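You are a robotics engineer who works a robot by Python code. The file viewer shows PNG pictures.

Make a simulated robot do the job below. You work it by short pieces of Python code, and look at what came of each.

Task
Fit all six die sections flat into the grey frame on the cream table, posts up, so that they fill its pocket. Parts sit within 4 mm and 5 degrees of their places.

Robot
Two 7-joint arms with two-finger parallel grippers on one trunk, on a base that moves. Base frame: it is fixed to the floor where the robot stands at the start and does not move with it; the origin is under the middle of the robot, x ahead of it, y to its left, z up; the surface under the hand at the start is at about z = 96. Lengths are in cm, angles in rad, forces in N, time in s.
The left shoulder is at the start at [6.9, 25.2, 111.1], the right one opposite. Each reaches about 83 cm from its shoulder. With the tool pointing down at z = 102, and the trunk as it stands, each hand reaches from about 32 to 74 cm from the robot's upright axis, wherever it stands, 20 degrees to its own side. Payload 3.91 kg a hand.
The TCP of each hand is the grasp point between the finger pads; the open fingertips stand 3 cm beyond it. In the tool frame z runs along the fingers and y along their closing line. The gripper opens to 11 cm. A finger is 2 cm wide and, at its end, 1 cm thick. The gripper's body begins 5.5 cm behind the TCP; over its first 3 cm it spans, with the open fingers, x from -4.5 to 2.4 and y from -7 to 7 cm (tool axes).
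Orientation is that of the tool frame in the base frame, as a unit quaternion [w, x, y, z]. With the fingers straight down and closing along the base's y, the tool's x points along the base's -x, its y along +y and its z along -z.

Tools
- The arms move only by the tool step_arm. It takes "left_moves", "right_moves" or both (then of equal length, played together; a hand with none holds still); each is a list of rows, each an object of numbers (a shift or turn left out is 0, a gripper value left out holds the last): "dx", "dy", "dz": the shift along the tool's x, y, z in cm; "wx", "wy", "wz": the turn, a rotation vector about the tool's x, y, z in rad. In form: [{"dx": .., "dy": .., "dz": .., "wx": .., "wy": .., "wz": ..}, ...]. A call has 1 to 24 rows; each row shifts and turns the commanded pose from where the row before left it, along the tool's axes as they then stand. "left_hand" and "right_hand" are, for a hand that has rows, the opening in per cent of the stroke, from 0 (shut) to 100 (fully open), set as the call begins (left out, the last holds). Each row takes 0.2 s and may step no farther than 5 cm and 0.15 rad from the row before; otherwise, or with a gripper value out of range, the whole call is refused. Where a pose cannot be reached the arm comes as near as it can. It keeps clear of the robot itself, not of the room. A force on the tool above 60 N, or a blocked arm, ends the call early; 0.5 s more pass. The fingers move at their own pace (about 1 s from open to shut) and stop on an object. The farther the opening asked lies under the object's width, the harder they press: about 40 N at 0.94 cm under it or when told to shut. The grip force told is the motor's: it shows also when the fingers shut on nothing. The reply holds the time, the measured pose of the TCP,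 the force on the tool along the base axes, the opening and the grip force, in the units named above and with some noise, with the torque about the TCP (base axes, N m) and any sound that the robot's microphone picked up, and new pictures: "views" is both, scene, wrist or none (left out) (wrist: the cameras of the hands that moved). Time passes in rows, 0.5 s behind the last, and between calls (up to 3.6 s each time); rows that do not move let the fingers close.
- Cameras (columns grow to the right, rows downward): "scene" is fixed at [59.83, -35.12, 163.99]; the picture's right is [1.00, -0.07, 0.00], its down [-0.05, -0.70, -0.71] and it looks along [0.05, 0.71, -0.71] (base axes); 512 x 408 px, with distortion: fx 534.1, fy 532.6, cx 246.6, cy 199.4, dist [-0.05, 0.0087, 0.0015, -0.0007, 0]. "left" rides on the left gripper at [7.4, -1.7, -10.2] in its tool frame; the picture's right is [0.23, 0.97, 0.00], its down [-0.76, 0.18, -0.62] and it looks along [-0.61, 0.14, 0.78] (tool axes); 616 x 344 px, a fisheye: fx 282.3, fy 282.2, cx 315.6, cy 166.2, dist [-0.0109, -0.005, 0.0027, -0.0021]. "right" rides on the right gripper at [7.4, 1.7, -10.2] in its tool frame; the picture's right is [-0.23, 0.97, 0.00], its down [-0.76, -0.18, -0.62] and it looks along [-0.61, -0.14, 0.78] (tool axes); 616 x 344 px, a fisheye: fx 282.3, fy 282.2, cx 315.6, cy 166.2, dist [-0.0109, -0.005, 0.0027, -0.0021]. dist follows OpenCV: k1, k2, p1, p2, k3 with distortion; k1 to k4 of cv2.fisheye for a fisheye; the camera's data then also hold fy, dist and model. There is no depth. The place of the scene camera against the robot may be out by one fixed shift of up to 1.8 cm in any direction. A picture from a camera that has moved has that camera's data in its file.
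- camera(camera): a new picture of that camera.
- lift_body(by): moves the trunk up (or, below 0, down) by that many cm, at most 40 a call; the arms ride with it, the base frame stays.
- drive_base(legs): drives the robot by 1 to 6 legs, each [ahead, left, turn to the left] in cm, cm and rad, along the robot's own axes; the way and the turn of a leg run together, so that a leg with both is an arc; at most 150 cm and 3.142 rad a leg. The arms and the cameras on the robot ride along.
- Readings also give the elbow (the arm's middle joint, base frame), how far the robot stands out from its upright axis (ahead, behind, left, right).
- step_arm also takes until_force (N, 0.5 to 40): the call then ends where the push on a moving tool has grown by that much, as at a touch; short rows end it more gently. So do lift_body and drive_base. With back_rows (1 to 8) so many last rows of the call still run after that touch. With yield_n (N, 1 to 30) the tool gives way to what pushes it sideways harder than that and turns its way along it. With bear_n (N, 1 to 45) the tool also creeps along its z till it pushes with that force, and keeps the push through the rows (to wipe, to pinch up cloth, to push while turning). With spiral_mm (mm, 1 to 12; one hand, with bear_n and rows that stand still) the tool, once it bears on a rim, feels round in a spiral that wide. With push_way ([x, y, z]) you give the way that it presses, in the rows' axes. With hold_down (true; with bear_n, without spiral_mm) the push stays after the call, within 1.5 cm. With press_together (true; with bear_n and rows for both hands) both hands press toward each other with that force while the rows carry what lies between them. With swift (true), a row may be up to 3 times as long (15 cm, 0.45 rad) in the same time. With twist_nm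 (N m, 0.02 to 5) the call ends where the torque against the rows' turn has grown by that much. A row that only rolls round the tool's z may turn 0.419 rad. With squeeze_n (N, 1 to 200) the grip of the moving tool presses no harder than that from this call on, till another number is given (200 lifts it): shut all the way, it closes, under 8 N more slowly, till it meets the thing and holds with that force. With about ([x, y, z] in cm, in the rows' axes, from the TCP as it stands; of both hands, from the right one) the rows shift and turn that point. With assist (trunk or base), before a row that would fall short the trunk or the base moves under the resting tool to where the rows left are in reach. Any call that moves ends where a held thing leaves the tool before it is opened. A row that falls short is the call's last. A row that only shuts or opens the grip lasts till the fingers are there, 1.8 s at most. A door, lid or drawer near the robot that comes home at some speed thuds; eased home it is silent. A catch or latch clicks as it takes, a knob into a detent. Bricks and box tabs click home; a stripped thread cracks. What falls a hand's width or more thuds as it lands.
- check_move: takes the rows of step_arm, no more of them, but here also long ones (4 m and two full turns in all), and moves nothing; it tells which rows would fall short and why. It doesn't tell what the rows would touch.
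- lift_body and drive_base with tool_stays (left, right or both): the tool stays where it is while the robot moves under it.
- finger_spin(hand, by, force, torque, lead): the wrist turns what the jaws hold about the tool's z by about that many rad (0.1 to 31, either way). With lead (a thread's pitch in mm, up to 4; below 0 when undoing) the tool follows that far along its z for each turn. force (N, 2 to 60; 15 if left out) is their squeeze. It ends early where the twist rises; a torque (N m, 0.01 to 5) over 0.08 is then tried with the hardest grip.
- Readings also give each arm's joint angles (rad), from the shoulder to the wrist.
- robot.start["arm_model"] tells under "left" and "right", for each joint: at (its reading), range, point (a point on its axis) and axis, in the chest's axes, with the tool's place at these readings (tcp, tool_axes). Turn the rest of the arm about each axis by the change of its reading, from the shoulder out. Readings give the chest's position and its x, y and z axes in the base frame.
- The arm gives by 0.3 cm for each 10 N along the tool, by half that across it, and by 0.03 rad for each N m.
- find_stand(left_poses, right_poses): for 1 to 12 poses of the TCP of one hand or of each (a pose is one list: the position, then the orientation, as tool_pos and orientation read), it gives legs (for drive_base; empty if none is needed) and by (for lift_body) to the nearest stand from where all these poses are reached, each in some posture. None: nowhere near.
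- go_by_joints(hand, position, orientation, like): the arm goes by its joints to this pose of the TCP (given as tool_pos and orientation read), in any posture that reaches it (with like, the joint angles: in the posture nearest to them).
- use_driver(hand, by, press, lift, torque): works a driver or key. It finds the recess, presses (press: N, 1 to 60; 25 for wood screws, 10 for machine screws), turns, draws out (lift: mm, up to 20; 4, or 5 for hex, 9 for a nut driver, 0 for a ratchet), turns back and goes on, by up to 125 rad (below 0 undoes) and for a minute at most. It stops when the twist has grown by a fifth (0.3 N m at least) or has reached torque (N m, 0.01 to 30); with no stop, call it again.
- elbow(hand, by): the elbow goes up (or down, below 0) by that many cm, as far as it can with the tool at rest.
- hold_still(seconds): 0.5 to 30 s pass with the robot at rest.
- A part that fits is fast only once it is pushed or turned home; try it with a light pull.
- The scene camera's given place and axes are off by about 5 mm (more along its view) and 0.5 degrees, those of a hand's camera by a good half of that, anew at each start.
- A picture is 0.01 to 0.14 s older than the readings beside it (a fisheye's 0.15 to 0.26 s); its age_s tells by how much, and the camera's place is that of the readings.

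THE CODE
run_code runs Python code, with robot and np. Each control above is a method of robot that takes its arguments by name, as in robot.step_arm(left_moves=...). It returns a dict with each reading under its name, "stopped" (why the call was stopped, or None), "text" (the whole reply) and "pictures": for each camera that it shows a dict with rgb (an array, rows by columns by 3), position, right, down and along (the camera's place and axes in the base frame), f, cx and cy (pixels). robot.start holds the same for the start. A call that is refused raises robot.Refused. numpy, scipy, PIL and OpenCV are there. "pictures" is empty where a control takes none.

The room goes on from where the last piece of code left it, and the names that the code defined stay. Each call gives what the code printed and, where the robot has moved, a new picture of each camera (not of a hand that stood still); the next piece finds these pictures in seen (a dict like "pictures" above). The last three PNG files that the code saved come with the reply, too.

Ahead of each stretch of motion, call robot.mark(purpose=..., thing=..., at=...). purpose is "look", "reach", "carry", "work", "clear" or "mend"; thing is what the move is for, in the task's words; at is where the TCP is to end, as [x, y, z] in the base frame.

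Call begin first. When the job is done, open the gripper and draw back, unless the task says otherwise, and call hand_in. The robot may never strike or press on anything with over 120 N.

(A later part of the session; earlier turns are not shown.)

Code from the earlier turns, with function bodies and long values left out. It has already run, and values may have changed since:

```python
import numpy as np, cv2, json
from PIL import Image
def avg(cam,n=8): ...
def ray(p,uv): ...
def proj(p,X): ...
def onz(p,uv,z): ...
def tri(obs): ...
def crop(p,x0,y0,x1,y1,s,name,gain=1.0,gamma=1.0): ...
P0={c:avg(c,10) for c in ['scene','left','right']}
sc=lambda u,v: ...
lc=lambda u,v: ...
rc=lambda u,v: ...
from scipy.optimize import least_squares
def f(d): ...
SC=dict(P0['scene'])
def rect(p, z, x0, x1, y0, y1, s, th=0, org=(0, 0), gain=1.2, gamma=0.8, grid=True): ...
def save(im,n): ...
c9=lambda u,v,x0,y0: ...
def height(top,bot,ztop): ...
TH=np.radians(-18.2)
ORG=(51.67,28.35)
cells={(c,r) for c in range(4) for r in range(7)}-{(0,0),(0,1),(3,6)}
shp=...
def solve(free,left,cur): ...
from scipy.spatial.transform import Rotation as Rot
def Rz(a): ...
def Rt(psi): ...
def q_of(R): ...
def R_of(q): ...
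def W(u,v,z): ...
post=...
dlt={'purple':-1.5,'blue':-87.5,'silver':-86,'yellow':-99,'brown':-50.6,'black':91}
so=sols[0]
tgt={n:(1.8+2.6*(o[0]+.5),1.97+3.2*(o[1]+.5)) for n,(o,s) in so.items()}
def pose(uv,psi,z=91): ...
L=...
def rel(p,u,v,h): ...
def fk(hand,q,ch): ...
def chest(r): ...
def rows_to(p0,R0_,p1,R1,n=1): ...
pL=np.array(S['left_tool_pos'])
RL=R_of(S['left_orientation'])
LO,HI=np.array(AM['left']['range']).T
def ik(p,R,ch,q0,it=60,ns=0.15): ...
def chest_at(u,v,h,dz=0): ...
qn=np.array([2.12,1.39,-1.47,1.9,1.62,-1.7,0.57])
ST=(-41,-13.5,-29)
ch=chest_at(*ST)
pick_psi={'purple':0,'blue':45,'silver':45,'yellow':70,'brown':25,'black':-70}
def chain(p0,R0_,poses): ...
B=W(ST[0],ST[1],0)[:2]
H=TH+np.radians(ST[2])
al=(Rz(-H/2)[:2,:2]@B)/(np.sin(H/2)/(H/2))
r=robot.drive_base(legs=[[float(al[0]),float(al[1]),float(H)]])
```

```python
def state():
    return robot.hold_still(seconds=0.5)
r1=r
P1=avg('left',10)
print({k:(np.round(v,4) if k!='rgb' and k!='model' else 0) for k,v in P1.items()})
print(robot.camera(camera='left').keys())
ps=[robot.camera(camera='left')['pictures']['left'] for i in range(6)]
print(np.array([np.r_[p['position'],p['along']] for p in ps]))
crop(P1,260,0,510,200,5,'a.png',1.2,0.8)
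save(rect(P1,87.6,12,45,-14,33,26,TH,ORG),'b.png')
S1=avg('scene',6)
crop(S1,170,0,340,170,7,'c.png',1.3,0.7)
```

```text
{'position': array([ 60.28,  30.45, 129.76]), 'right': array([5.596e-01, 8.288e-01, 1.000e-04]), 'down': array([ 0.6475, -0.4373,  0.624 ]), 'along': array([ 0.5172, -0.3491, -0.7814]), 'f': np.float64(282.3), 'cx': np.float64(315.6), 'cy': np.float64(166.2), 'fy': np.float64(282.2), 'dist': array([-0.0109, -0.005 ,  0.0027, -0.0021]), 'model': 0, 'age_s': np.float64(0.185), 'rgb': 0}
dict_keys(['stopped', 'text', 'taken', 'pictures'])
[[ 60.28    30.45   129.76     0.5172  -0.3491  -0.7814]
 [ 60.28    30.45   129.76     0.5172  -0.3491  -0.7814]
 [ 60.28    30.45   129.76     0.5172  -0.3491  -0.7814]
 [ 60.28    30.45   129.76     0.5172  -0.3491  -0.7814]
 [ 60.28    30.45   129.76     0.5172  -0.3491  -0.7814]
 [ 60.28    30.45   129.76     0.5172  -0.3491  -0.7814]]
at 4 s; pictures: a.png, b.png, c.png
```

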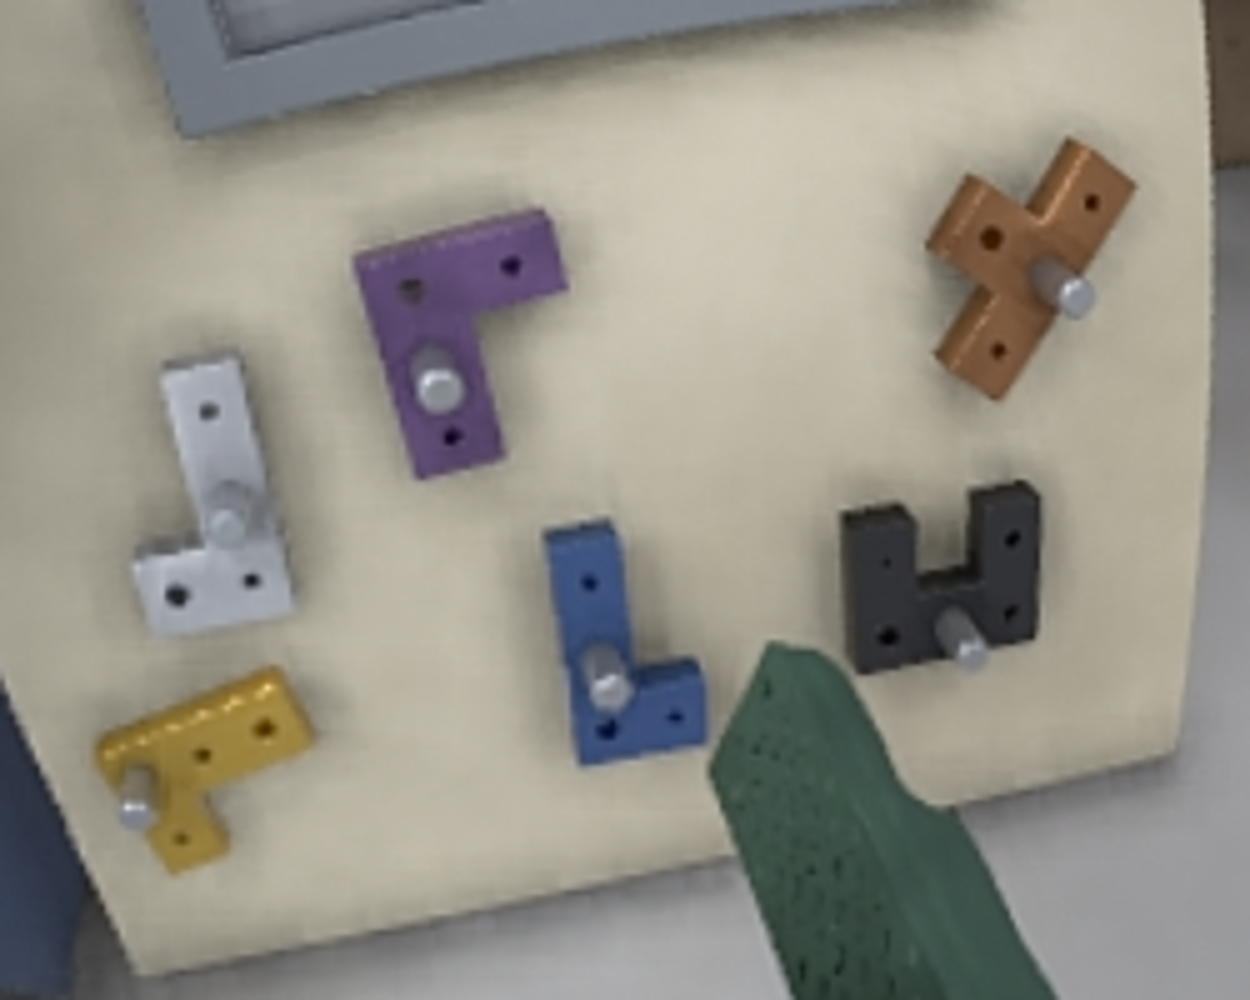

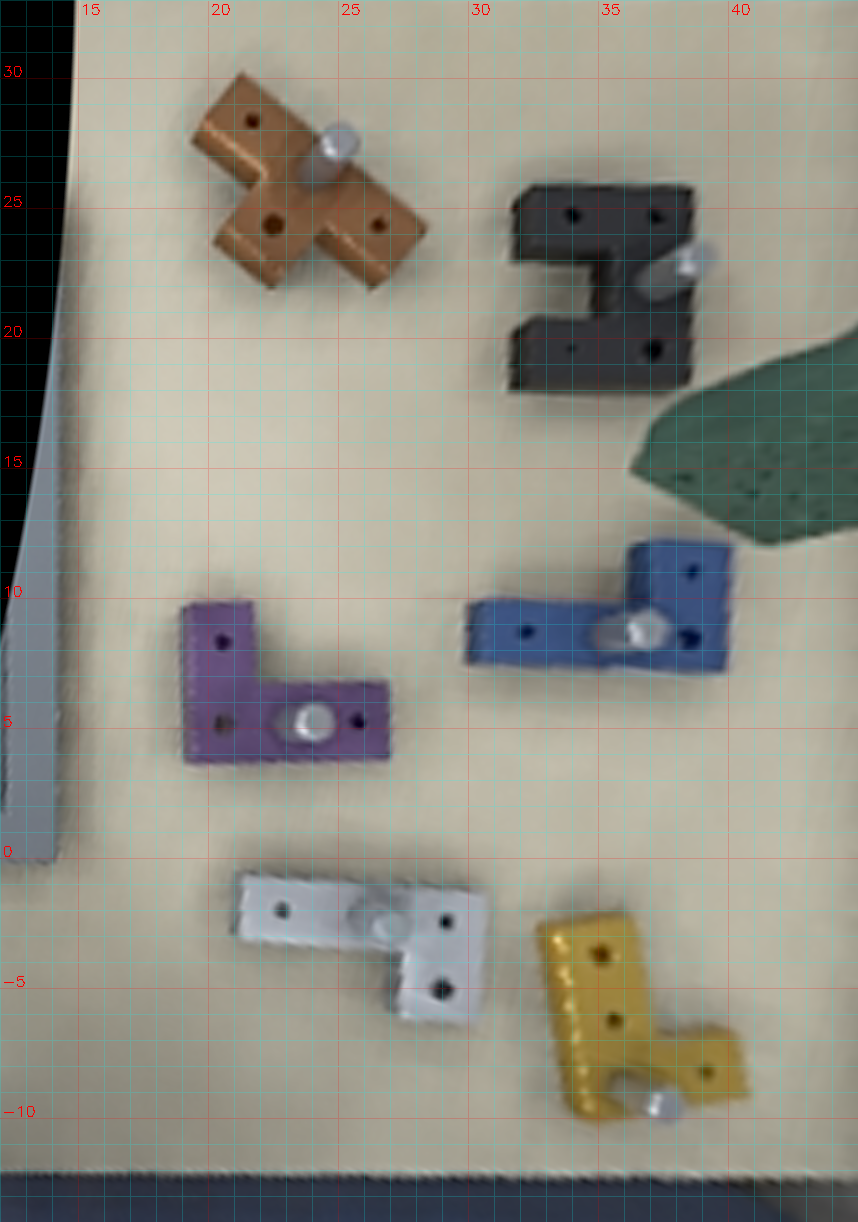

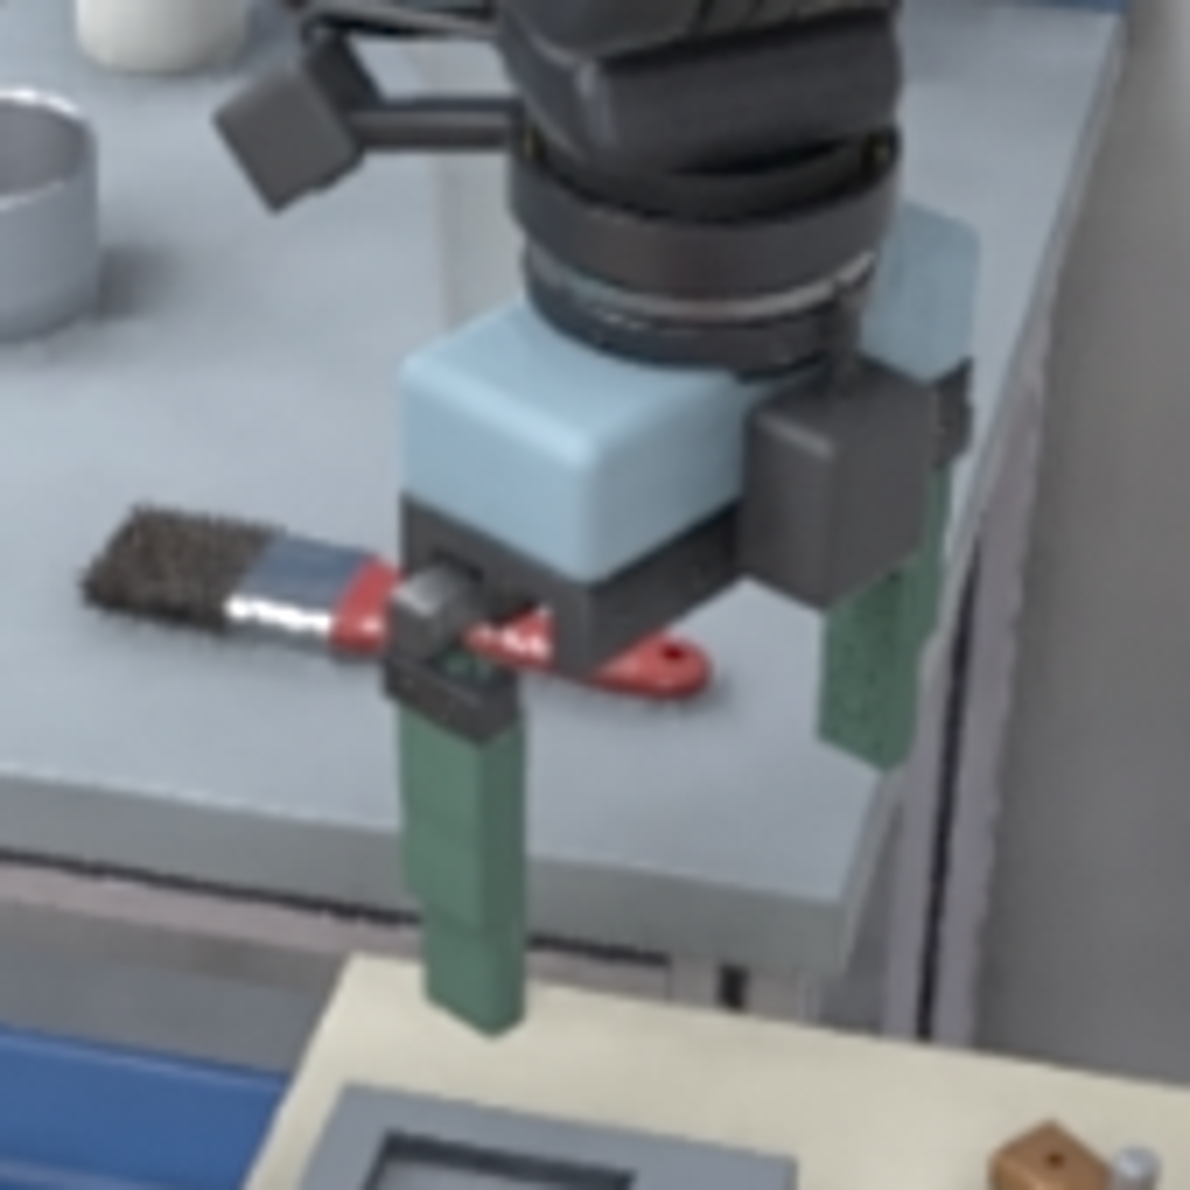

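```python
from scipy.ndimage import map_coordinates, gaussian_filter
names=['purple','silver','blue','brown','black','yellow']
# shapes in final (frame) orientation, relative to post cell
fshape={n:[(so[n][1]*a,so[n][1]*b) for a,b in shp[n]] for n in names}
def outline(cs):
    cs=set(cs);E={}
    for a,b in cs:
        if (a,b-1) not in cs:E[(a,b)]=(a+1,b)
        if (a+1,b) not in cs:E[(a+1,b)]=(a+1,b+1)
        if (a,b+1) not in cs:E[(a+1,b+1)]=(a,b+1)
        if (a-1,b) not in cs:E[(a,b+1)]=(a,b)
    p=min(E);pl=[p]
    while E[pl[-1]]!=p: pl.append(E[pl[-1]])
    pl=np.array(pl,float);d0=pl-np.roll(pl,1,0);d1=np.roll(pl,-1,0)-pl
    k=np.abs(d0[:,0]*d1[:,1]-d0[:,1]*d1[:,0])>0
    n=np.c_[d0[:,1],-d0[:,0]]+np.c_[d1[:,1],-d1[:,0]]
    return pl[k]-0.5,n[k]   # ccw vertices (cell units), outward offset directions
OL={n:outline(fshape[n]) for n in names}
OL['pocket']=outline(cells)
par=dict(cw=2.6,chh=3.2,gap=0.06,pcl=0.02,bord=1.9,zt=86.3,th=1.3,fh=1.9,dep=1.15,ph=2.45,pr=0.7)
c0=W(1.8+1.3,1.97+1.6,0)
par.update(fx=c0[0],fy=c0[1],fa=TH)   # frame origin: centre of cell (0,0)
for n in names:
    p_=W(*post[n],0);par.update({n+'x':p_[0],n+'y':p_[1],n+'a':TH-np.radians(dlt[n])})
for c in('left','right','scene'):
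    for i in range(6):par[c+str(i)]=0.
for i in range(3): par['scene'+str(i)]=float(np.array([P0['scene'][k] for k in('right','down','along')])[i]@(SC['position']-P0['scene']['position']))
def camc(v,par):
    p=dict(v['p']);c=v['cam'];R=np.array([p['right'],p['down'],p['along']]).T
    U_,_,Vt=np.linalg.svd(R);R=U_@Vt
    d=np.array([par[c+str(i)] for i in range(6)]);e=np.array([par.get(v['id']+'_'+str(i),0.) for i in range(6)])
    p['position']=p['position']+R@d[:3]+e[:3];R=Rot.from_rotvec(e[3:]).as_matrix()@R@Rot.from_rotvec(d[3:]).as_matrix()
    p['right'],p['down'],p['along']=R.T
    return p
def objT(o,par):
    # o=(shape,key): pose of top face; key names parameters
    n,k=o
    if n=='frame': return np.array([par['fx'],par['fy'],par['zt']+par['fh']]),Rz(par['fa'])
    z=par[k+'z'] if k+'z' in par else (par['zt']+par['fh']-par['dep']+par['th'] if k.endswith('_in') else par['zt']+par['th'])
    return np.array([par[k+'x'],par[k+'y'],z]),Rot.from_rotvec([par.get(k+'r',0.),par.get(k+'p',0.),0]).as_matrix()@Rz(par[k+'a'])
def polys(n,par):
    sc_=np.array([par['cw'],par['chh']])
    if n=='frame':
        V,N=OL['pocket'];pk=V*sc_+N*par['pcl']
        b=par['bord'];ou=np.array([[-.5,-.5],[3.5,-.5],[3.5,6.5],[-.5,6.5]])*sc_+b*np.array([[-1,-1],[1,-1],[1,1],[-1,1]])
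        return [(ou,par['fh']),(pk[::-1],par['dep'])]
    V,N=OL[n];return [(V*sc_-N*par['gap'],par['th'])]
def inpoly(P,V):
    x,y=P[:,0][:,None],P[:,1][:,None];a=V[None];b=np.roll(V,-1,0)[None]
    c=((a[...,1]>y)!=(b[...,1]>y))&(x<(b[...,0]-a[...,0])*(y-a[...,1])/(b[...,1]-a[...,1]+1e-12)+a[...,0])
    return c.sum(1)%2==1
def occluded(X,C,objs,par,grow=0.0):
    occ=np.zeros(len(X),bool)
    for o in objs:
        t,R=objT(o,par);Xl=(X-t)@R;Cl=(C-t)@R;pl=polys(o[0],par)
        def at(z):
            s=(z-Xl[:,2])/(Cl[2]-Xl[:,2]);return Xl+(Cl-Xl)*s[:,None],(z-Xl[:,2])>0.08
        for z in np.linspace(0,-pl[0][1]+0.1,5):
            Q,ab=at(z);ins=inpoly(Q,pl[0][0])
            if o[0]=='frame': ins&=~inpoly(Q,pl[1][0])
            occ|=ins&ab
        if o[0]!='frame':
            for z in np.linspace(0.1,par['ph'],8):
                Q,ab=at(z);occ|=(np.hypot(Q[:,0],Q[:,1])<par['pr']+0.2)&ab
    return occ
def gmask(v):
    im=v['p']['rgb'];h,w=im.shape[:2];g=gaussian_filter(im,(1,1,0))
    m=((g[...,1]>g[...,0]*1.15+2)&(g[...,1]>g[...,2]*1.03)).astype(np.uint8)
    m=cv2.morphologyEx(m,cv2.MORPH_OPEN,np.ones((3,3),np.uint8));m=cv2.morphologyEx(m,cv2.MORPH_CLOSE,np.ones((7,7),np.uint8))
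    if v['cam']=='left': cv2.fillPoly(m,[np.array([(60,344),(92,205),(118,160),(150,172),(300,203),(420,220),(495,224),(520,280),(575,344)])],1)
    if v['cam']=='right': cv2.fillPoly(m,[np.array([(110,344),(135,235),(300,212),(500,174),(526,190),(526,240),(565,320),(565,344)])],1)
    if v['cam']!='scene':
        yy,xx=np.mgrid[:h,:w];m[np.hypot(xx-315.6,yy-166.2)>292]=1
    for pg in v.get('mask',[]): cv2.fillPoly(m,[np.array(pg)],1)
    m=cv2.dilate(m,np.ones((7,7),np.uint8));m[:4]=1;m[-4:]=1;m[:,:4]=1;m[:,-4:]=1
    return m>0
def epts(o,par,idx):
    # idx rows: poly,edge,level,frac
    t,R=objT(o,par);pl=polys(o[0],par);out=np.zeros((len(idx),3));dr=np.zeros((len(idx),3))
    for j,(V,h) in enumerate(pl):
        k=idx[:,0]==j;e=idx[k,1].astype(int);a=V[e];b=V[(e+1)%len(V)]
        out[k,:2]=a+(b-a)*idx[k,3:4];out[k,2]=-h*idx[k,2];dr[k,:2]=(b-a)/np.linalg.norm(b-a,axis=1)[:,None]
    return out@R.T+t,dr@R.T
def hpts(o,par,cs):
    t,R=objT(o,par);return np.c_[np.array(cs)*[par['cw'],par['chh']],np.zeros(len(cs))]@R.T+t
def measure(v,par,win=3.0):
    p=camc(v,par);C=p['position'];im=v['p']['rgb']
    if 'm' not in v: v['m']=gmask(v);v['g']=gaussian_filter(im,(.5,.5,0))
    M=v['m'];h,w=M.shape;E=[];Hh=[]
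    def okpx(uv):
        u=np.clip(np.round(uv[:,0]),0,w-1).astype(int);y=np.clip(np.round(uv[:,1]),0,h-1).astype(int);return ~M[y,u]
    for o in v['objs']:
        if o[1] in v.get('skip',[]): continue
        t,R=objT(o,par);Cl=(C-t)@R;idx=[]
        ppc=p['f']/np.linalg.norm(Cl)
        for j,(V,hh) in enumerate(polys(o[0],par)):
            for e in range(len(V)):
                a,b=V[e],V[(e+1)%len(V)];Ln=np.linalg.norm(b-a);nrm=np.array([b[1]-a[1],a[0]-b[0]])/Ln
                mg=max(0.25,2.5/ppc)
                for s in np.arange(mg,Ln-mg,max(0.2,2.0/ppc)):
                    pt=a+(b-a)*s/Ln;d=(Cl[:2]-pt)@nrm
                    wpx=d/np.linalg.norm(Cl-np.r_[pt,0])*hh*ppc
                    if d<0: idx.append((j,e,0,s/Ln))
                    elif wpx>3.0:
                        if o[0]=='frame': idx.append((j,e,0,s/Ln))
                        idx.append((j,e,1,s/Ln))
        idx=np.array(idx);X,D=epts(o,par,idx);uv=proj(p,X);tg=proj(p,X+0.05*D)-uv
        tg/=np.linalg.norm(tg,axis=1)[:,None];nn=np.c_[tg[:,1],-tg[:,0]]
        k=okpx(uv)&~occluded(X,C,v['objs'],par)
        # avoid points near an occlusion border
        N3=np.cross(D,[0,0,1.])
        oth=[q for q in v['objs'] if q!=o]
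        for sg in(-1,1): k&=~occluded(X+sg*N3*2.0/ppc,C,oth,par) if oth else True
        idx,uv,tg,nn=idx[k],uv[k],tg[k],nn[k]
        if len(idx):
            ss=np.arange(-win-1,win+1.01,0.25);prof=0
            for tt in(-1,0,1):
                Q=uv[:,None]+nn[:,None]*ss[None,:,None]+tg[:,None]*tt
                prof=prof+np.stack([map_coordinates(v['g'][...,c],[Q[...,1],Q[...,0]],order=3,mode='nearest') for c in range(3)],-1)/3
            g=np.linalg.norm(prof[:,4:]-prof[:,:-4],axis=2);s2=ss[2:-2]
            i=np.argmax(g*np.exp(-0.5*(s2/win)**2),1)
            ar=np.arange(len(i))
            for _ in range(4):
                i=np.clip(i,1,len(s2)-2);i=i+(g[ar,i+1]>g[ar,i])*1-((g[ar,i-1]>g[ar,i])&(g[ar,i+1]<=g[ar,i]))*1
            good=(i>1)&(i<len(s2)-2);i=np.clip(i,1,len(s2)-2)
            a_,b_,c_=g[ar,i-1],g[ar,i],g[ar,i+1];off=s2[i]+0.25*np.clip(0.5*(a_-c_)/(a_-2*b_+c_-1e-9),-1,1)
            good&=b_>4
            if good.any(): E.append((o,idx[good],(uv+nn*off[:,None])[good],nn[good],np.clip(b_[good]/20,0.3,1)))
        if o[0]!='frame':
            cs=[c for c in fshape[o[0]] if c!=(0,0)];X=hpts(o,par,cs);uv=proj(p,X)
            k=okpx(uv)
            for dd in([.3,0,0],[-.3,0,0],[0,.3,0],[0,-.3,0]):k&=~occluded(X+dd,C,v['objs'],par)
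            cc=[];mm=[];gr=v['g'].mean(2)
            for c,u,kk in zip(cs,uv,k):
                if not kk: continue
                rad=max(2.5,0.55*ppc);u0=u.copy();ok=True
                for _ in range(5):
                    x0,y0=int(round(u[0])),int(round(u[1]));n_=int(rad+3)
                    if x0<n_ or y0<n_ or x0+n_>=w or y0+n_>=h: ok=False;break
                    yy,xx=np.mgrid[y0-n_:y0+n_+1,x0-n_:x0+n_+1];pt=gr[yy,xx];rr=np.hypot(xx-u[0],yy-u[1])
                    bg=np.median(pt[(rr>rad)&(rr<rad+2)]);dk=(bg-pt)*(rr<=rad+.5)
                    if dk.max()<0.2*bg: ok=False;break
                    wt=np.clip((dk/dk.max()-0.2)/0.3,0,1);u=np.array([(wt*xx).sum(),(wt*yy).sum()])/wt.sum()
                if ok and np.linalg.norm(u-u0)<win+rad/2: cc.append(c);mm.append(u)
            if cc:Hh.append((o,cc,np.array(mm)))
    v['E'],v['H']=E,Hh
def resid(v,par,split=False):
    p=camc(v,par);out=[]
    for o,idx,m,nn,wt in v['E']: out.append(((proj(p,epts(o,par,idx)[0])-m)*nn).sum(1)*wt/0.6)
    for o,cc,m in v['H']: out.append((proj(p,hpts(o,par,cc))-m).ravel()/0.3)
    return out if split else np.concatenate(out+[np.zeros(0)])
prior={}
for c,sp,sr in(('left',0.3,0.006),('right',0.3,0.006),('scene',1.2,0.01)):
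    for i in range(6):prior[c+str(i)]=(0,sp if i<3 else sr)
def fit(views,free,wins=(4,2.5,2),verbose=True):
    for win in wins:
        for v in views: measure(v,par,win)
        x0=np.array([par[k] for k in free]);pk=[k for k in free if k in prior]
        def f(x):
            q=dict(par);q.update(zip(free,x))
            rr=np.concatenate([resid(v,q) for v in views]);rr=np.sign(rr)*np.sqrt(np.log1p(rr**2))
            return np.r_[rr,[(q[k]-prior[k][0])/prior[k][1] for k in pk]]
        s=least_squares(f,x0,x_scale='jac',max_nfev=12)
        par.update(zip(free,s.x))
    sd=np.sqrt(np.diag(np.linalg.pinv(s.jac.T@s.jac)))
    if verbose:
        print(' '.join(f'{k}={par[k]:.3f}({e:.3f})' for k,e in zip(free,sd) if verbose==2 or not (k[-2]=='_' and k[-1].isdigit())))
        print('med res px',[(v['id'],round(float(np.median(np.abs(resid(v,par))))*0.6,2),len(resid(v,par))) for v in views])
def show(v,name,box=None,s=3,gain=1.2,gamma=0.8,extra=[]):
    im=v['p']['rgb'];h,w=im.shape[:2];x0,y0,x1,y1=box or (0,0,w,h)
    im=np.clip(255*(im[y0:y1,x0:x1]*gain/255)**gamma,0,255).astype(np.uint8)
    im=cv2.resize(im,None,fx=s,fy=s,interpolation=cv2.INTER_CUBIC);p=camc(v,par)
    T=lambda uv:np.round(((uv-[x0,y0]+.5)*s-.5)*16).astype(np.int32)
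    for o in v['objs']+extra:
        t,R=objT(o,par)
        for V,hh in polys(o[0],par):
            Pn=np.concatenate([np.linspace(V[i],V[(i+1)%len(V)],12) for i in range(len(V))])
            cv2.polylines(im,[T(proj(p,np.c_[Pn,np.zeros(len(Pn))]@R.T+t))],True,(255,255,0) if o not in extra else (255,0,255),1,cv2.LINE_AA,4)
        if o[0]!='frame' and o not in extra:
            a=np.linspace(0,6.283,24)
            for z in(0,par['ph']): cv2.polylines(im,[T(proj(p,np.c_[par['pr']*np.cos(a),par['pr']*np.sin(a),np.full(24,z)]@R.T+t))],True,(0,255,255),1,cv2.LINE_AA,4)
    for o,idx,m,nn,wt in v.get('E',[]):
        for u in T(m):cv2.circle(im,tuple(int(a) for a in u),16,(255,0,0),-1,cv2.LINE_AA,4)
    for o,cc,m in v.get('H',[]):
        for u in T(m):cv2.circle(im,tuple(int(a) for a in u),24,(0,255,0),-1,cv2.LINE_AA,4)
    save(im,name)
where={n:(n,n) for n in names};FR=('frame','f')
def mkview(id,cam,p,sp=0.05,sr=0.001,**k):
    v=dict(id=id,cam=cam,p=p,objs=[FR]+[o for o in where.values()],**k)
    if cam!='scene':
        for i in range(6):par[id+'_'+str(i)]=0.;prior[id+'_'+str(i)]=(0,sp if i<3 else sr)
    return v
vs0=mkview('s0','scene',P0['scene'],mask=[[(150,290),(475,358),(475,408),(100,408)]]);vl0=mkview('l0','left',P0['left'],0.2,0.003);vr0=mkview('r0','right',P0['right'],0.2,0.003);vl1=mkview('l1','left',P1)
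views=[vs0,vl0,vr0,vl1]
G=['cw','chh','gap','pcl','bord','zt','th','fh','dep','fx','fy','fa']
def vfree(vs): return [v['id']+'_'+str(i) for v in vs if v['cam']!='scene' for i in range(6)]
CAL=[c+str(i) for c in('left','right','scene') for i in range(6)]
import time;t0=time.time()
fit(views,G+[n+a for n in names for a in 'xya']+CAL+vfree(views),wins=(3,2))
print(time.time()-t0)
show(vs0,'a.png',(170,145,420,355),5);show(vl1,'b.png',(260,0,510,200),5);show(vl0,'c.png',(190,50,380,200),6)
```

```text
cw=2.595(0.024) chh=3.198(0.029) gap=0.042(0.009) pcl=0.052(0.018) bord=1.989(0.026) zt=85.889(0.428) th=1.492(0.026) fh=2.072(0.028) dep=1.279(0.028) fx=55.849(0.231) fy=30.683(0.267) fa=-0.323(0.004) purplex=75.668(0.343) purpley=25.991(0.264) purplea=-0.295(0.006) silverx=76.035(0.342) silvery=17.941(0.236) silvera=1.186(0.006) bluex=88.424(0.442) bluey=25.397(0.288) bluea=1.212(0.006) brownx=83.166(0.418) browny=45.960(0.400) browna=0.571(0.006) blackx=94.375(0.499) blacky=37.847(0.366) blacka=-1.898(0.007) yellowx=83.640(0.399) yellowy=8.515(0.244) yellowa=1.427(0.007) left0=0.060(0.279) left1=0.128(0.226) left2=-0.075(0.227) left3=-0.003(0.003) left4=0.001(0.003) left5=-0.002(0.003) right0=0.019(0.238) right1=-0.133(0.234) right2=0.016(0.235) right3=0.003(0.003) right4=-0.003(0.004) right5=-0.000(0.004) scene0=-0.563(0.348) scene1=0.294(0.274) scene2=0.681(0.548) scene3=-0.010(0.002) scene4=0.001(0.003) scene5=-0.003(0.003)
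med res px [('s0', 0.1, 638), ('l0', 0.13, 479), ('r0', 0.13, 323), ('l1', 0.1, 399)]
13.622927188873291
at 4 s; pictures: a.png, b.png, c.png
```

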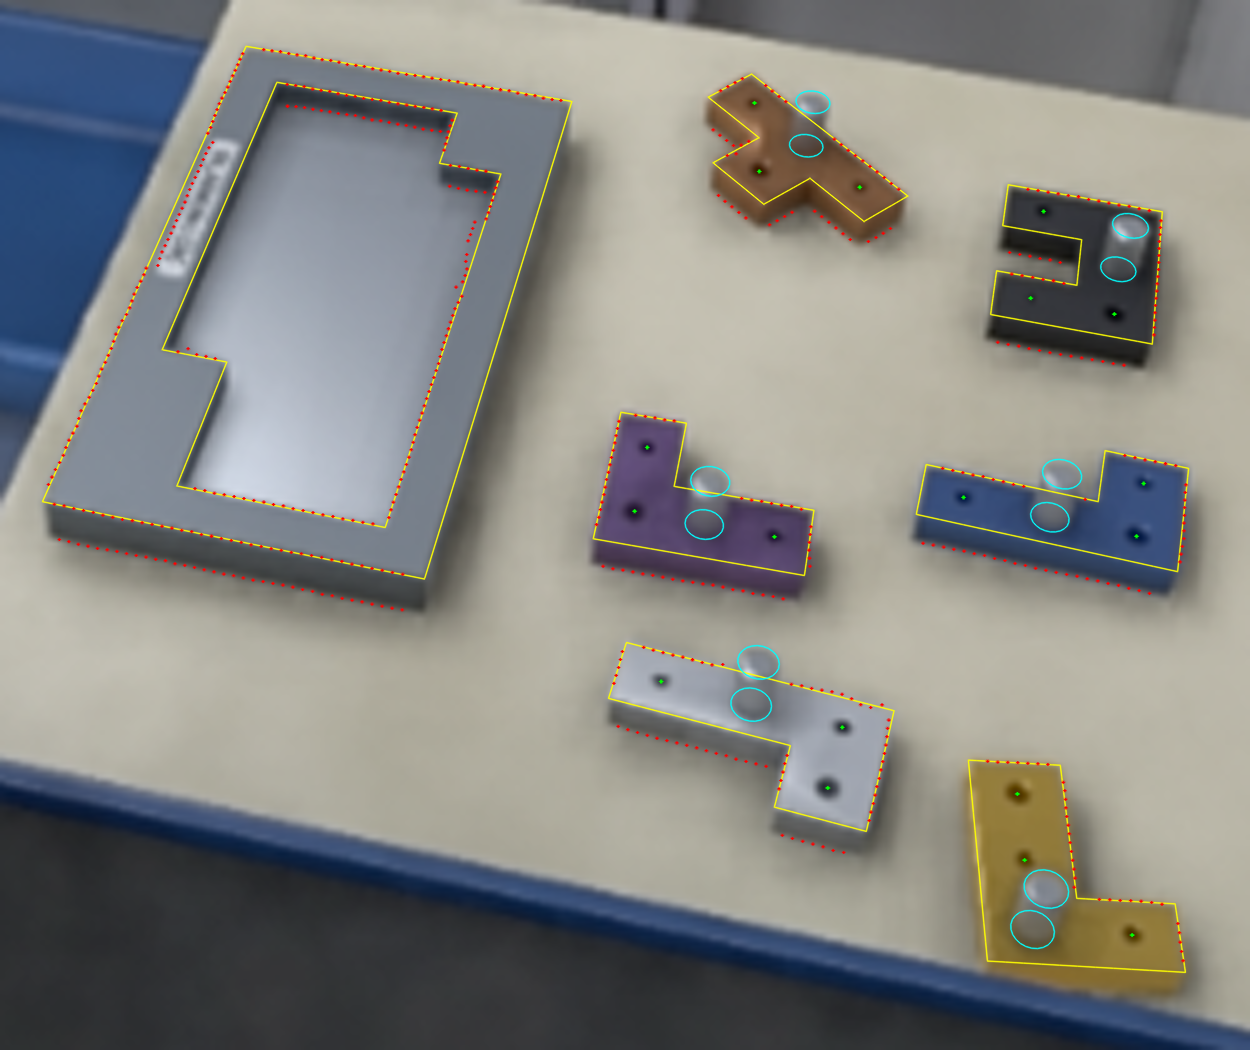

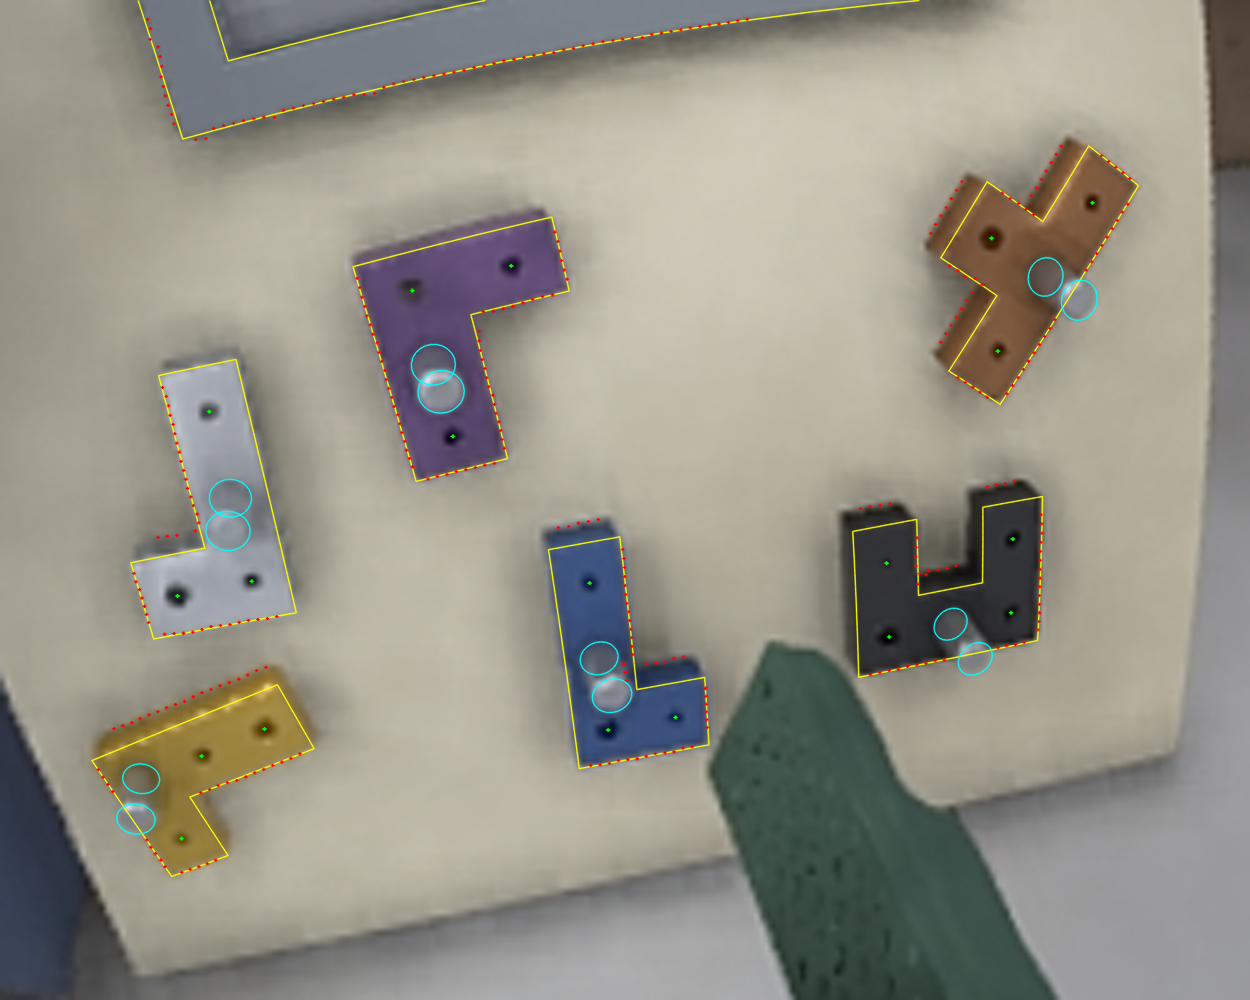

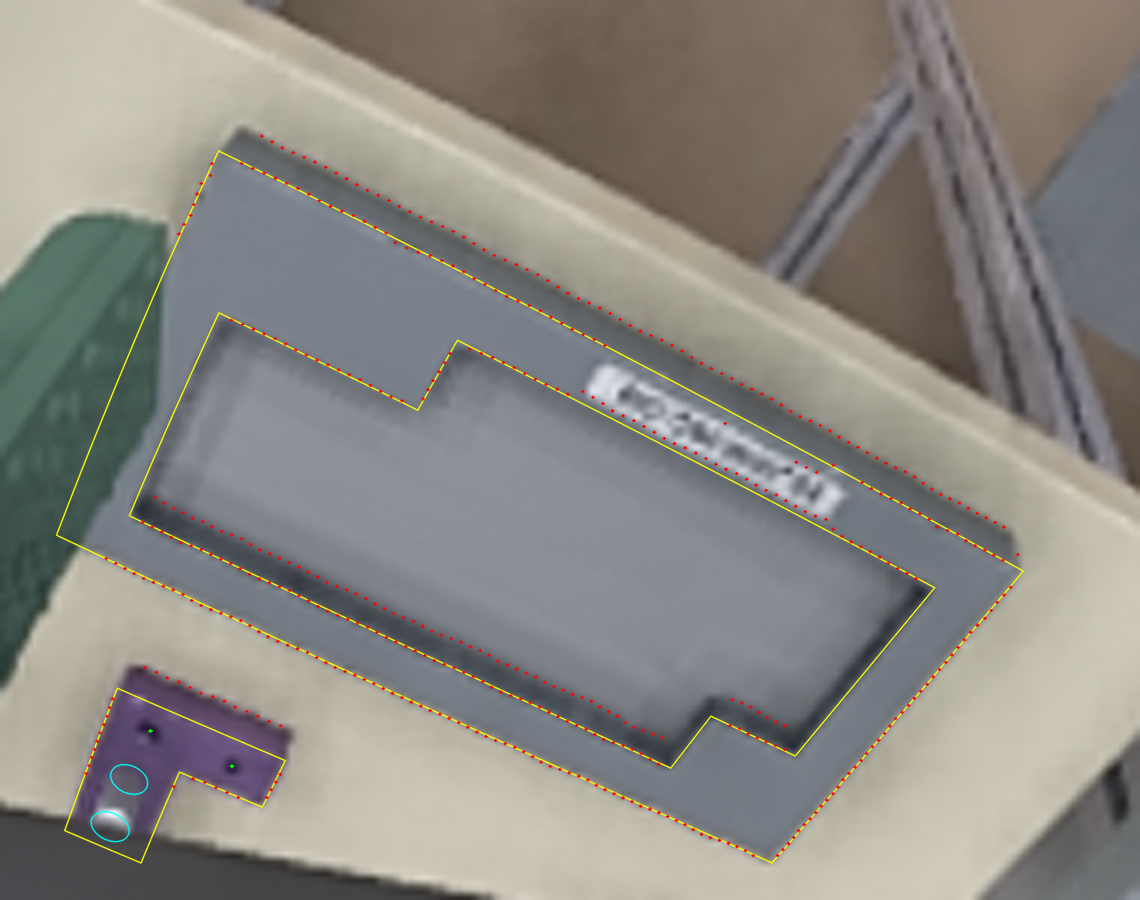

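```python
par['ph']=2.25
cmd={'p':np.array(r1['left_tool_pos']),'psi':None}
def yaw_of(R): return np.arctan2(-R[0,1],R[1,1])
cmd['R']=R_of(r1['left_orientation'])
def plan(way,psi,vmax=3.5,wmax=0.13,turn=(0,1),nmin=2,smooth=0.0):
    # way: list of points after the current; smooth, eased path -> rows
    Pn=np.array([cmd['p']]+[np.array(w,float) for w in way])
    if len(Pn)>2:
        for _ in range(4):  # corner cutting
            Q=[Pn[0]]
            for i in range(1,len(Pn)-1):
                a,b,c=Pn[i-1],Pn[i],Pn[i+1]
                la,lc_=np.linalg.norm(a-b),np.linalg.norm(c-b)
                Q+=[b+(a-b)/la*min(la/4,1.5),b+(c-b)/lc_*min(lc_/4,1.5)]
            Pn=np.array(Q+[Pn[-1]])
    s=np.r_[0,np.cumsum(np.linalg.norm(np.diff(Pn,axis=0),axis=1))]+1e-9*np.arange(len(Pn))
    R1=Rt(psi);y0=yaw_of(cmd['R']);dy=(psi-y0)
    dy=(dy+np.pi)%(2*np.pi)-np.pi
    tilt=Rot.from_matrix(Rt(y0).T@cmd['R']).as_rotvec()
    for n in range(nmin,25):
        t=np.linspace(0,1,n+1);e=0.35*t+0.65*(3*t**2-2*t**3)
        X=np.stack([np.interp(e*s[-1],s,Pn[:,k]) for k in range(3)],1)
        u=np.clip((t-turn[0])/(turn[1]-turn[0]),0,1);u=0.6*u+0.4*(3*u**2-2*u**3)
        if np.linalg.norm(np.diff(X,axis=0),axis=1).max()<=vmax and np.abs(np.diff(u)*dy).max()<=wmax: break
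    Rs=[Rt(y0+dy*a)@Rot.from_rotvec(tilt*(1-b)).as_matrix() for a,b in zip(u,t)]
    rows=[]
    for i in range(n): rows+=rows_to(X[i],Rs[i],X[i+1],Rs[i+1])
    return rows,X[-1],Rs[-1],X,Rs
def brief(r):
    R=R_of(r['left_orientation'])
    print('stop',r['stopped'],'pos',r['left_tool_pos'],'cmd',cmd['p'].round(2),'yaw',round(float(np.degrees(yaw_of(R)-TH)),2),'tilt',R[:2,2].round(4),'F',r['left_ft_force'],'T',r['left_wrist_torque'],'open',r['left_opening'],r['left_grasp_force'],'q',r['left_joint angles'],'chest',r['chest position'])
    for l in r['text'].split('\n'):
        if not l.startswith(('left_','right_','time','trunk','robot x','stands','chest')): print('  |',l)
def go(way,psi,hand=None,check=True,kw={},**k):
    global last
    rows,p,R,X,Rs=plan(way,psi,**k)
    if check:
        c=robot.check_move(left_moves=rows)['text']
        if 'every row' not in c: print('NOT MOVED',c);return None
    a=dict(kw)
    if hand is not None:a['left_hand']=hand
    r=robot.step_arm(left_moves=rows,**a);last=r
    if r['stopped']: cmd['p']=np.array(r['left_tool_pos']);cmd['R']=R_of(r['left_orientation'])
    else: cmd['p'],cmd['R']=p,R
    brief(r);return r
def fl(p): return [round(float(a),2) for a in p]
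def ztop(): return par['zt']+par['th']
def hover(n): return np.array([par[n+'x'],par[n+'y'],ztop()+8.0])
n='purple';psi=TH+np.radians(pick_psi[n])
robot.mark(purpose='reach',thing='purple die section',at=fl(hover(n)))
r=go([hover(n)],psi,hand=30)
P2=avg('left',8)
vl2=mkview('l2','left',P2);views.append(vl2)
show(vl2,'a.png',s=2)
```

```text
stop None pos [75.58, 26.13, 95.52] cmd [75.67 25.99 95.38] yaw -0.22 tilt [-0.0006 -0.0039] F [0.1, -0.9, 0.2] T [-0.02, -0.01, -0.02] open 3.32 0.1 q [-0.056, 2.117, 0.283, 1.728, 2.004, -1.185, 0.803] chest [12.33, 24.97, 112.06]
  | left joints allow a turn about the tool's z of: [3.84, -2.443]
at 6 s; pictures: scene, left, a.png
```

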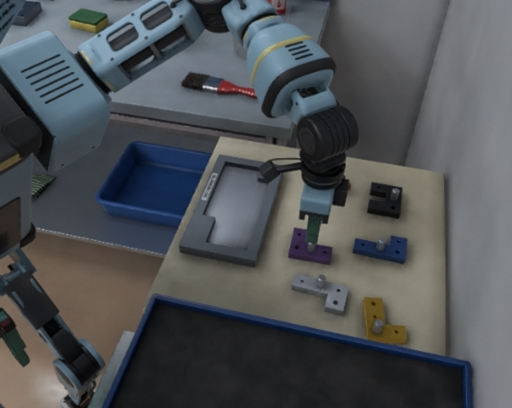

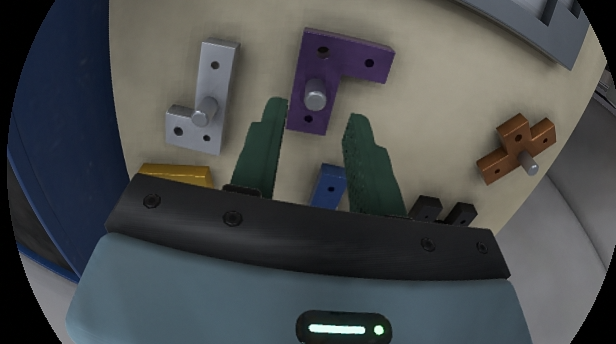

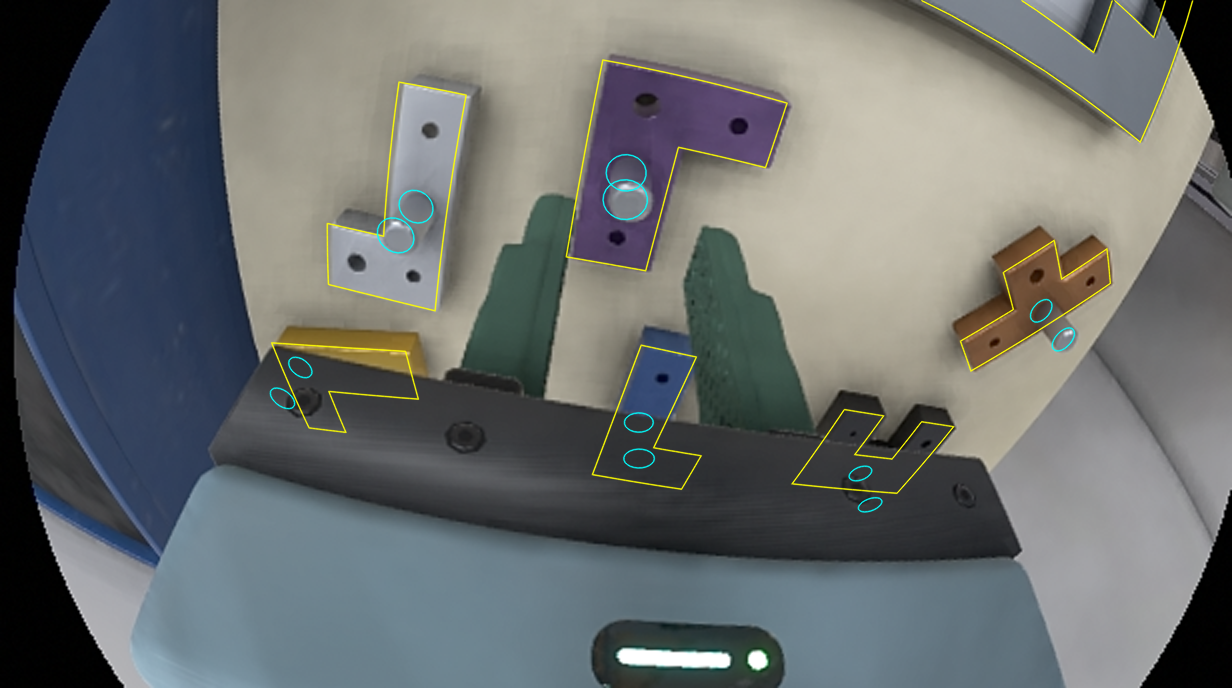

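```python
def gmask(v):
    im=v['p']['rgb'];h,w=im.shape[:2];g=gaussian_filter(im,(1,1,0))
    m=((g[...,1]>g[...,0]*1.15+2)&(g[...,1]>g[...,2]*1.03)).astype(np.uint8)
    m=cv2.morphologyEx(m,cv2.MORPH_OPEN,np.ones((3,3),np.uint8));m=cv2.morphologyEx(m,cv2.MORPH_CLOSE,np.ones((7,7),np.uint8))
    if v['cam']=='left': cv2.fillPoly(m,[np.array([(60,344),(92,205),(118,160),(150,172),(215,180),(290,190),(300,202),(420,216),(495,224),(520,280),(575,344)])],1)
    if v['cam']=='right': cv2.fillPoly(m,[np.array([(110,344),(135,235),(300,212),(500,174),(526,190),(526,240),(565,320),(565,344)])],1)
    if v['cam']!='scene':
        yy,xx=np.mgrid[:h,:w];m[np.hypot(xx-315.6,yy-166.2)>292]=1
    for pg in v.get('mask',[]): cv2.fillPoly(m,[np.array(pg)],1)
    m=cv2.dilate(m,np.ones((7,7),np.uint8));m[:4]=1;m[-4:]=1;m[:,:4]=1;m[:,-4:]=1
    return m>0
vl2['r']=r
fit(views,G+[n+a for n in names for a in 'xya']+CAL+vfree(views),wins=(3,2),verbose=2)
def fingers(v,r,name,box=(250,20,410,170),s=8):
    show(v,name,box,s);im=np.array(Image.open(name));p=camc(v,par)
    R=R_of(r['left_orientation']);t=np.array(r['left_tool_pos']);o=r['left_opening']/2
    for sg in(-1,1):
        X=np.array([[1,sg*o,0],[1,sg*o,3],[-1,sg*o,3],[-1,sg*(o+1),3],[1,sg*(o+1),3],[1,sg*o,3]])
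        uv=proj(p,X@R.T+t);cv2.polylines(im,[np.round(((uv-box[:2]+.5)*s-.5)*16).astype(np.int32)],False,(255,0,255),1,cv2.LINE_AA,4)
    save(im,name)
fingers(vl2,r,'a.png')
R=R_of(r['left_orientation']);print((P2['position']-r['left_tool_pos'])@R, (P1['position']-r1['left_tool_pos'])@R_of(r1['left_orientation']),(P0['left']['position']-pL)@RL)
print(np.array([P2[k] for k in('right','down','along')])@R,np.array([P1[k] for k in('right','down','along')])@R_of(r1['left_orientation']))
```

```text
cw=2.597(0.008) chh=3.196(0.009) gap=0.048(0.005) pcl=0.043(0.014) bord=1.979(0.017) zt=85.930(0.251) th=1.505(0.015) fh=2.068(0.020) dep=1.246(0.022) fx=55.698(0.141) fy=30.770(0.143) fa=-0.320(0.003) purplex=75.521(0.147) purpley=26.134(0.146) purplea=-0.290(0.004) silverx=75.919(0.149) silvery=18.114(0.150) silvera=1.186(0.004) bluex=88.271(0.162) bluey=25.580(0.163) bluea=1.217(0.005) brownx=82.942(0.169) browny=46.125(0.157) browna=0.576(0.004) blackx=94.182(0.178) blacky=38.036(0.172) blacka=-1.897(0.006) yellowx=83.538(0.165) yellowy=8.708(0.170) yellowa=1.430(0.005) left0=0.036(0.139) left1=0.005(0.182) left2=-0.189(0.205) left3=-0.003(0.002) left4=0.003(0.002) left5=-0.004(0.003) right0=0.068(0.213) right1=-0.169(0.224) right2=0.005(0.232) right3=0.003(0.003) right4=-0.001(0.003) right5=-0.002(0.003) scene0=-0.548(0.282) scene1=0.168(0.229) scene2=0.819(0.292) scene3=-0.010(0.001) scene4=-0.001(0.003) scene5=-0.005(0.002) l0_0=-0.022(0.127) l0_1=0.043(0.140) l0_2=0.028(0.106) l0_3=-0.001(0.002) l0_4=-0.000(0.002) l0_5=-0.001(0.002) r0_0=-0.049(0.177) r0_1=0.043(0.177) r0_2=-0.049(0.183) r0_3=-0.000(0.003) r0_4=0.001(0.003) r0_5=0.000(0.003) l1_0=0.013(0.048) l1_1=0.013(0.047) l1_2=0.003(0.046) l1_3=-0.000(0.001) l1_4=-0.001(0.001) l1_5=0.001(0.001) l2_0=-0.007(0.047) l2_1=-0.019(0.047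) l2_2=-0.001(0.047) l2_3=-0.000(0.001) l2_4=0.000(0.001) l2_5=-0.001(0.001)
med res px [('s0', 0.11, 637), ('l0', 0.13, 477), ('r0', 0.11, 323), ('l1', 0.1, 399), ('l2', 0.12, 476)]
[  7.39689645  -1.70445755 -10.22808621] [  7.45900441  -1.75720039 -10.25      ] [  7.48        -1.7896364  -10.18359964]
[[ 2.28373723e-01  9.73619780e-01 -6.90921539e-04]
 [-7.61713777e-01  1.78201887e-01 -6.22921078e-01]
 [-6.06323446e-01  1.42850367e-01  7.82230293e-01]] [[ 2.24994806e-01  9.74391573e-01 -1.00000000e-04]
 [-7.61325732e-01  1.75700510e-01 -6.24000000e-01]
 [-6.07973827e-01  1.40479451e-01  7.81400000e-01]]
at 6 s; pictures: a.png
```

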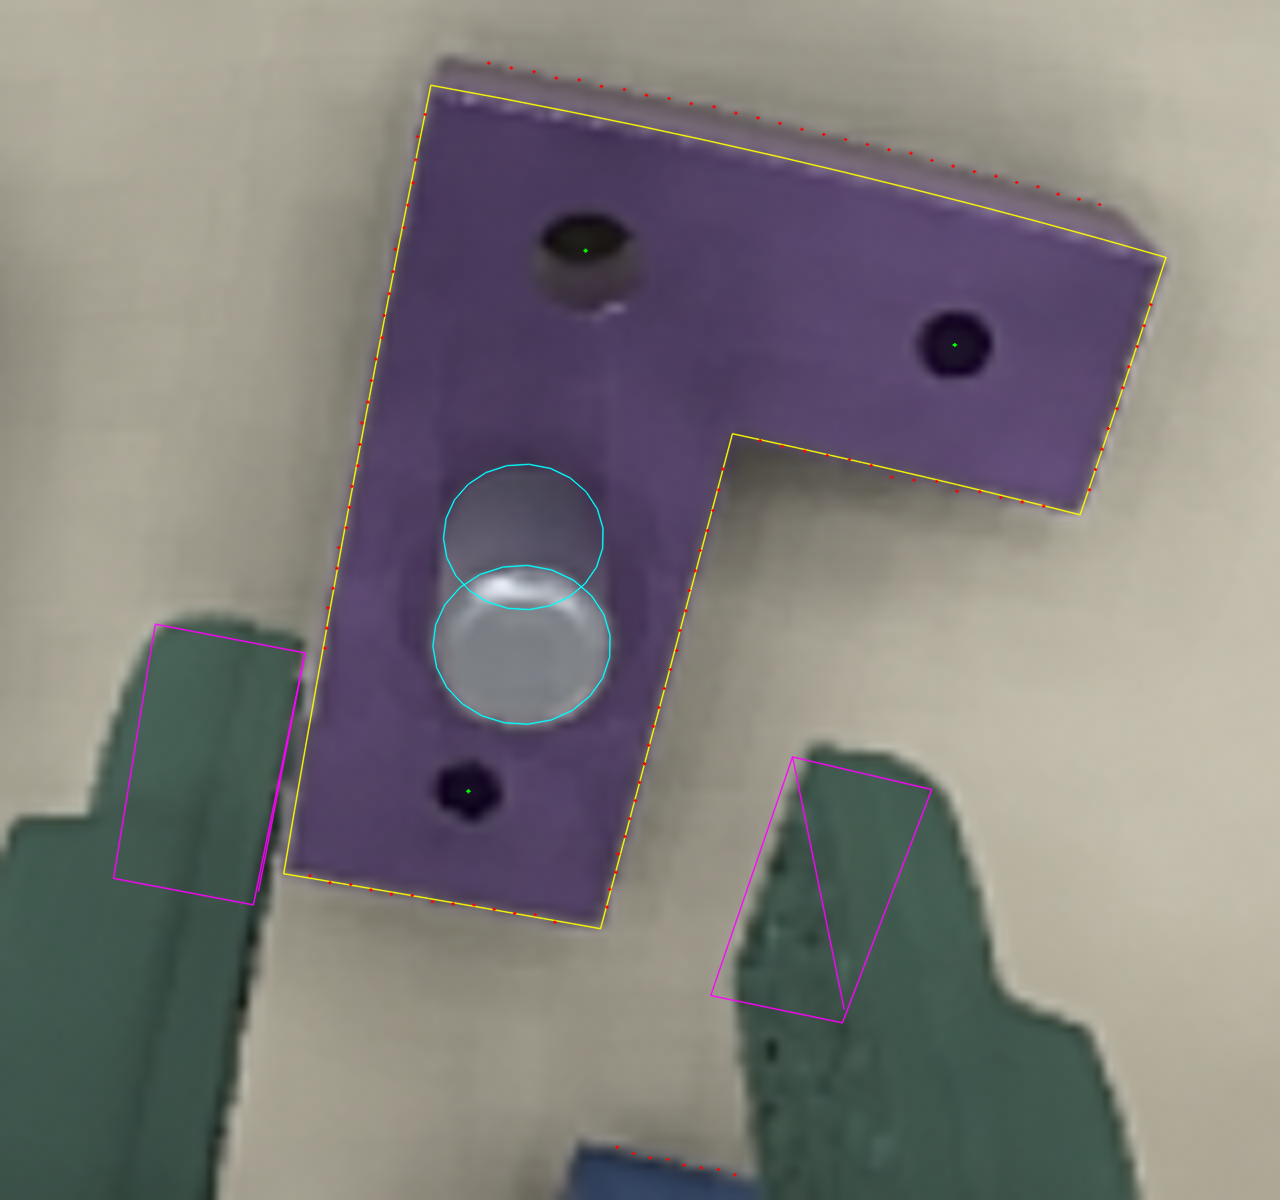

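```python
def tool_from_cam(p):
    Rc=np.array([p[k] for k in('right','down','along')]).T;U_,_,Vt=np.linalg.svd(Rc);Rc=U_@Vt
    R=Rc@RCT.T;return p['position']-R@PCT,R
RCT=np.array([[.2267,.974,0],[-.7614,.1772,-.6236],[-.6074,.1414,.7817]]).T;U_,_,Vt=np.linalg.svd(RCT);RCT=U_@Vt
PCT=np.array([7.44,-1.74,-10.22])
def still(n=1): return [dict(dx=0,dy=0,dz=0,wx=0,wy=0,wz=0)]*n
def descend_grip(n,v,clear=0.35):
    global last
    t,R=tool_from_cam(v['p']);goal=np.array([par[n+'x'],par[n+'y'],ztop()+3+clear])
    print('tool',t.round(2),'goal',goal.round(2))
    robot.mark(purpose='reach',thing=n+' die section',at=fl(goal))
    e=cmd['p']+goal-t
    r=go([e],yaw_of(cmd['R']),vmax=1.4,kw=dict(until_force=8))
    if r is None or r['stopped']: return r
    r=robot.step_arm(left_moves=still(1),left_hand=0);last=r;brief(r);return r
r=descend_grip('purple',vl2)
P3=avg('left',8)
vl3=mkview('l3','left',P3);vl3['r']=r
show(vl3,'a.png',(200,0,460,200),5)
```

```text
tool [75.63 26.17 95.52] goal [75.52 26.13 90.78]
stop None pos [75.54, 26.01, 90.68] cmd [75.56 25.95 90.64] yaw -0.33 tilt [-0.0006 -0.0039] F [-0.3, 0.9, 1.1] T [-0.01, 0.0, -0.02] open 3.32 0.0 q [-0.171, 2.115, 0.284, 1.731, 1.96, -1.073, 0.826] chest [12.34, 24.97, 112.05]
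  | left joints allow a turn about the tool's z of: [3.84, -2.443]
stop None pos [75.54, 26.02, 90.67] cmd [75.56 25.95 90.64] yaw -0.33 tilt [ 0.0013 -0.0043] F [-0.7, -0.4, 0.2] T [0.14, -0.01, 0.01] open 1.33 39.7 q [-0.171, 2.115, 0.284, 1.733, 1.96, -1.073, 0.826] chest [12.34, 24.97, 112.05]
  | left joints allow a turn about the tool's z of: [3.84, -2.443]
at 9 s; pictures: scene, left, a.png
```

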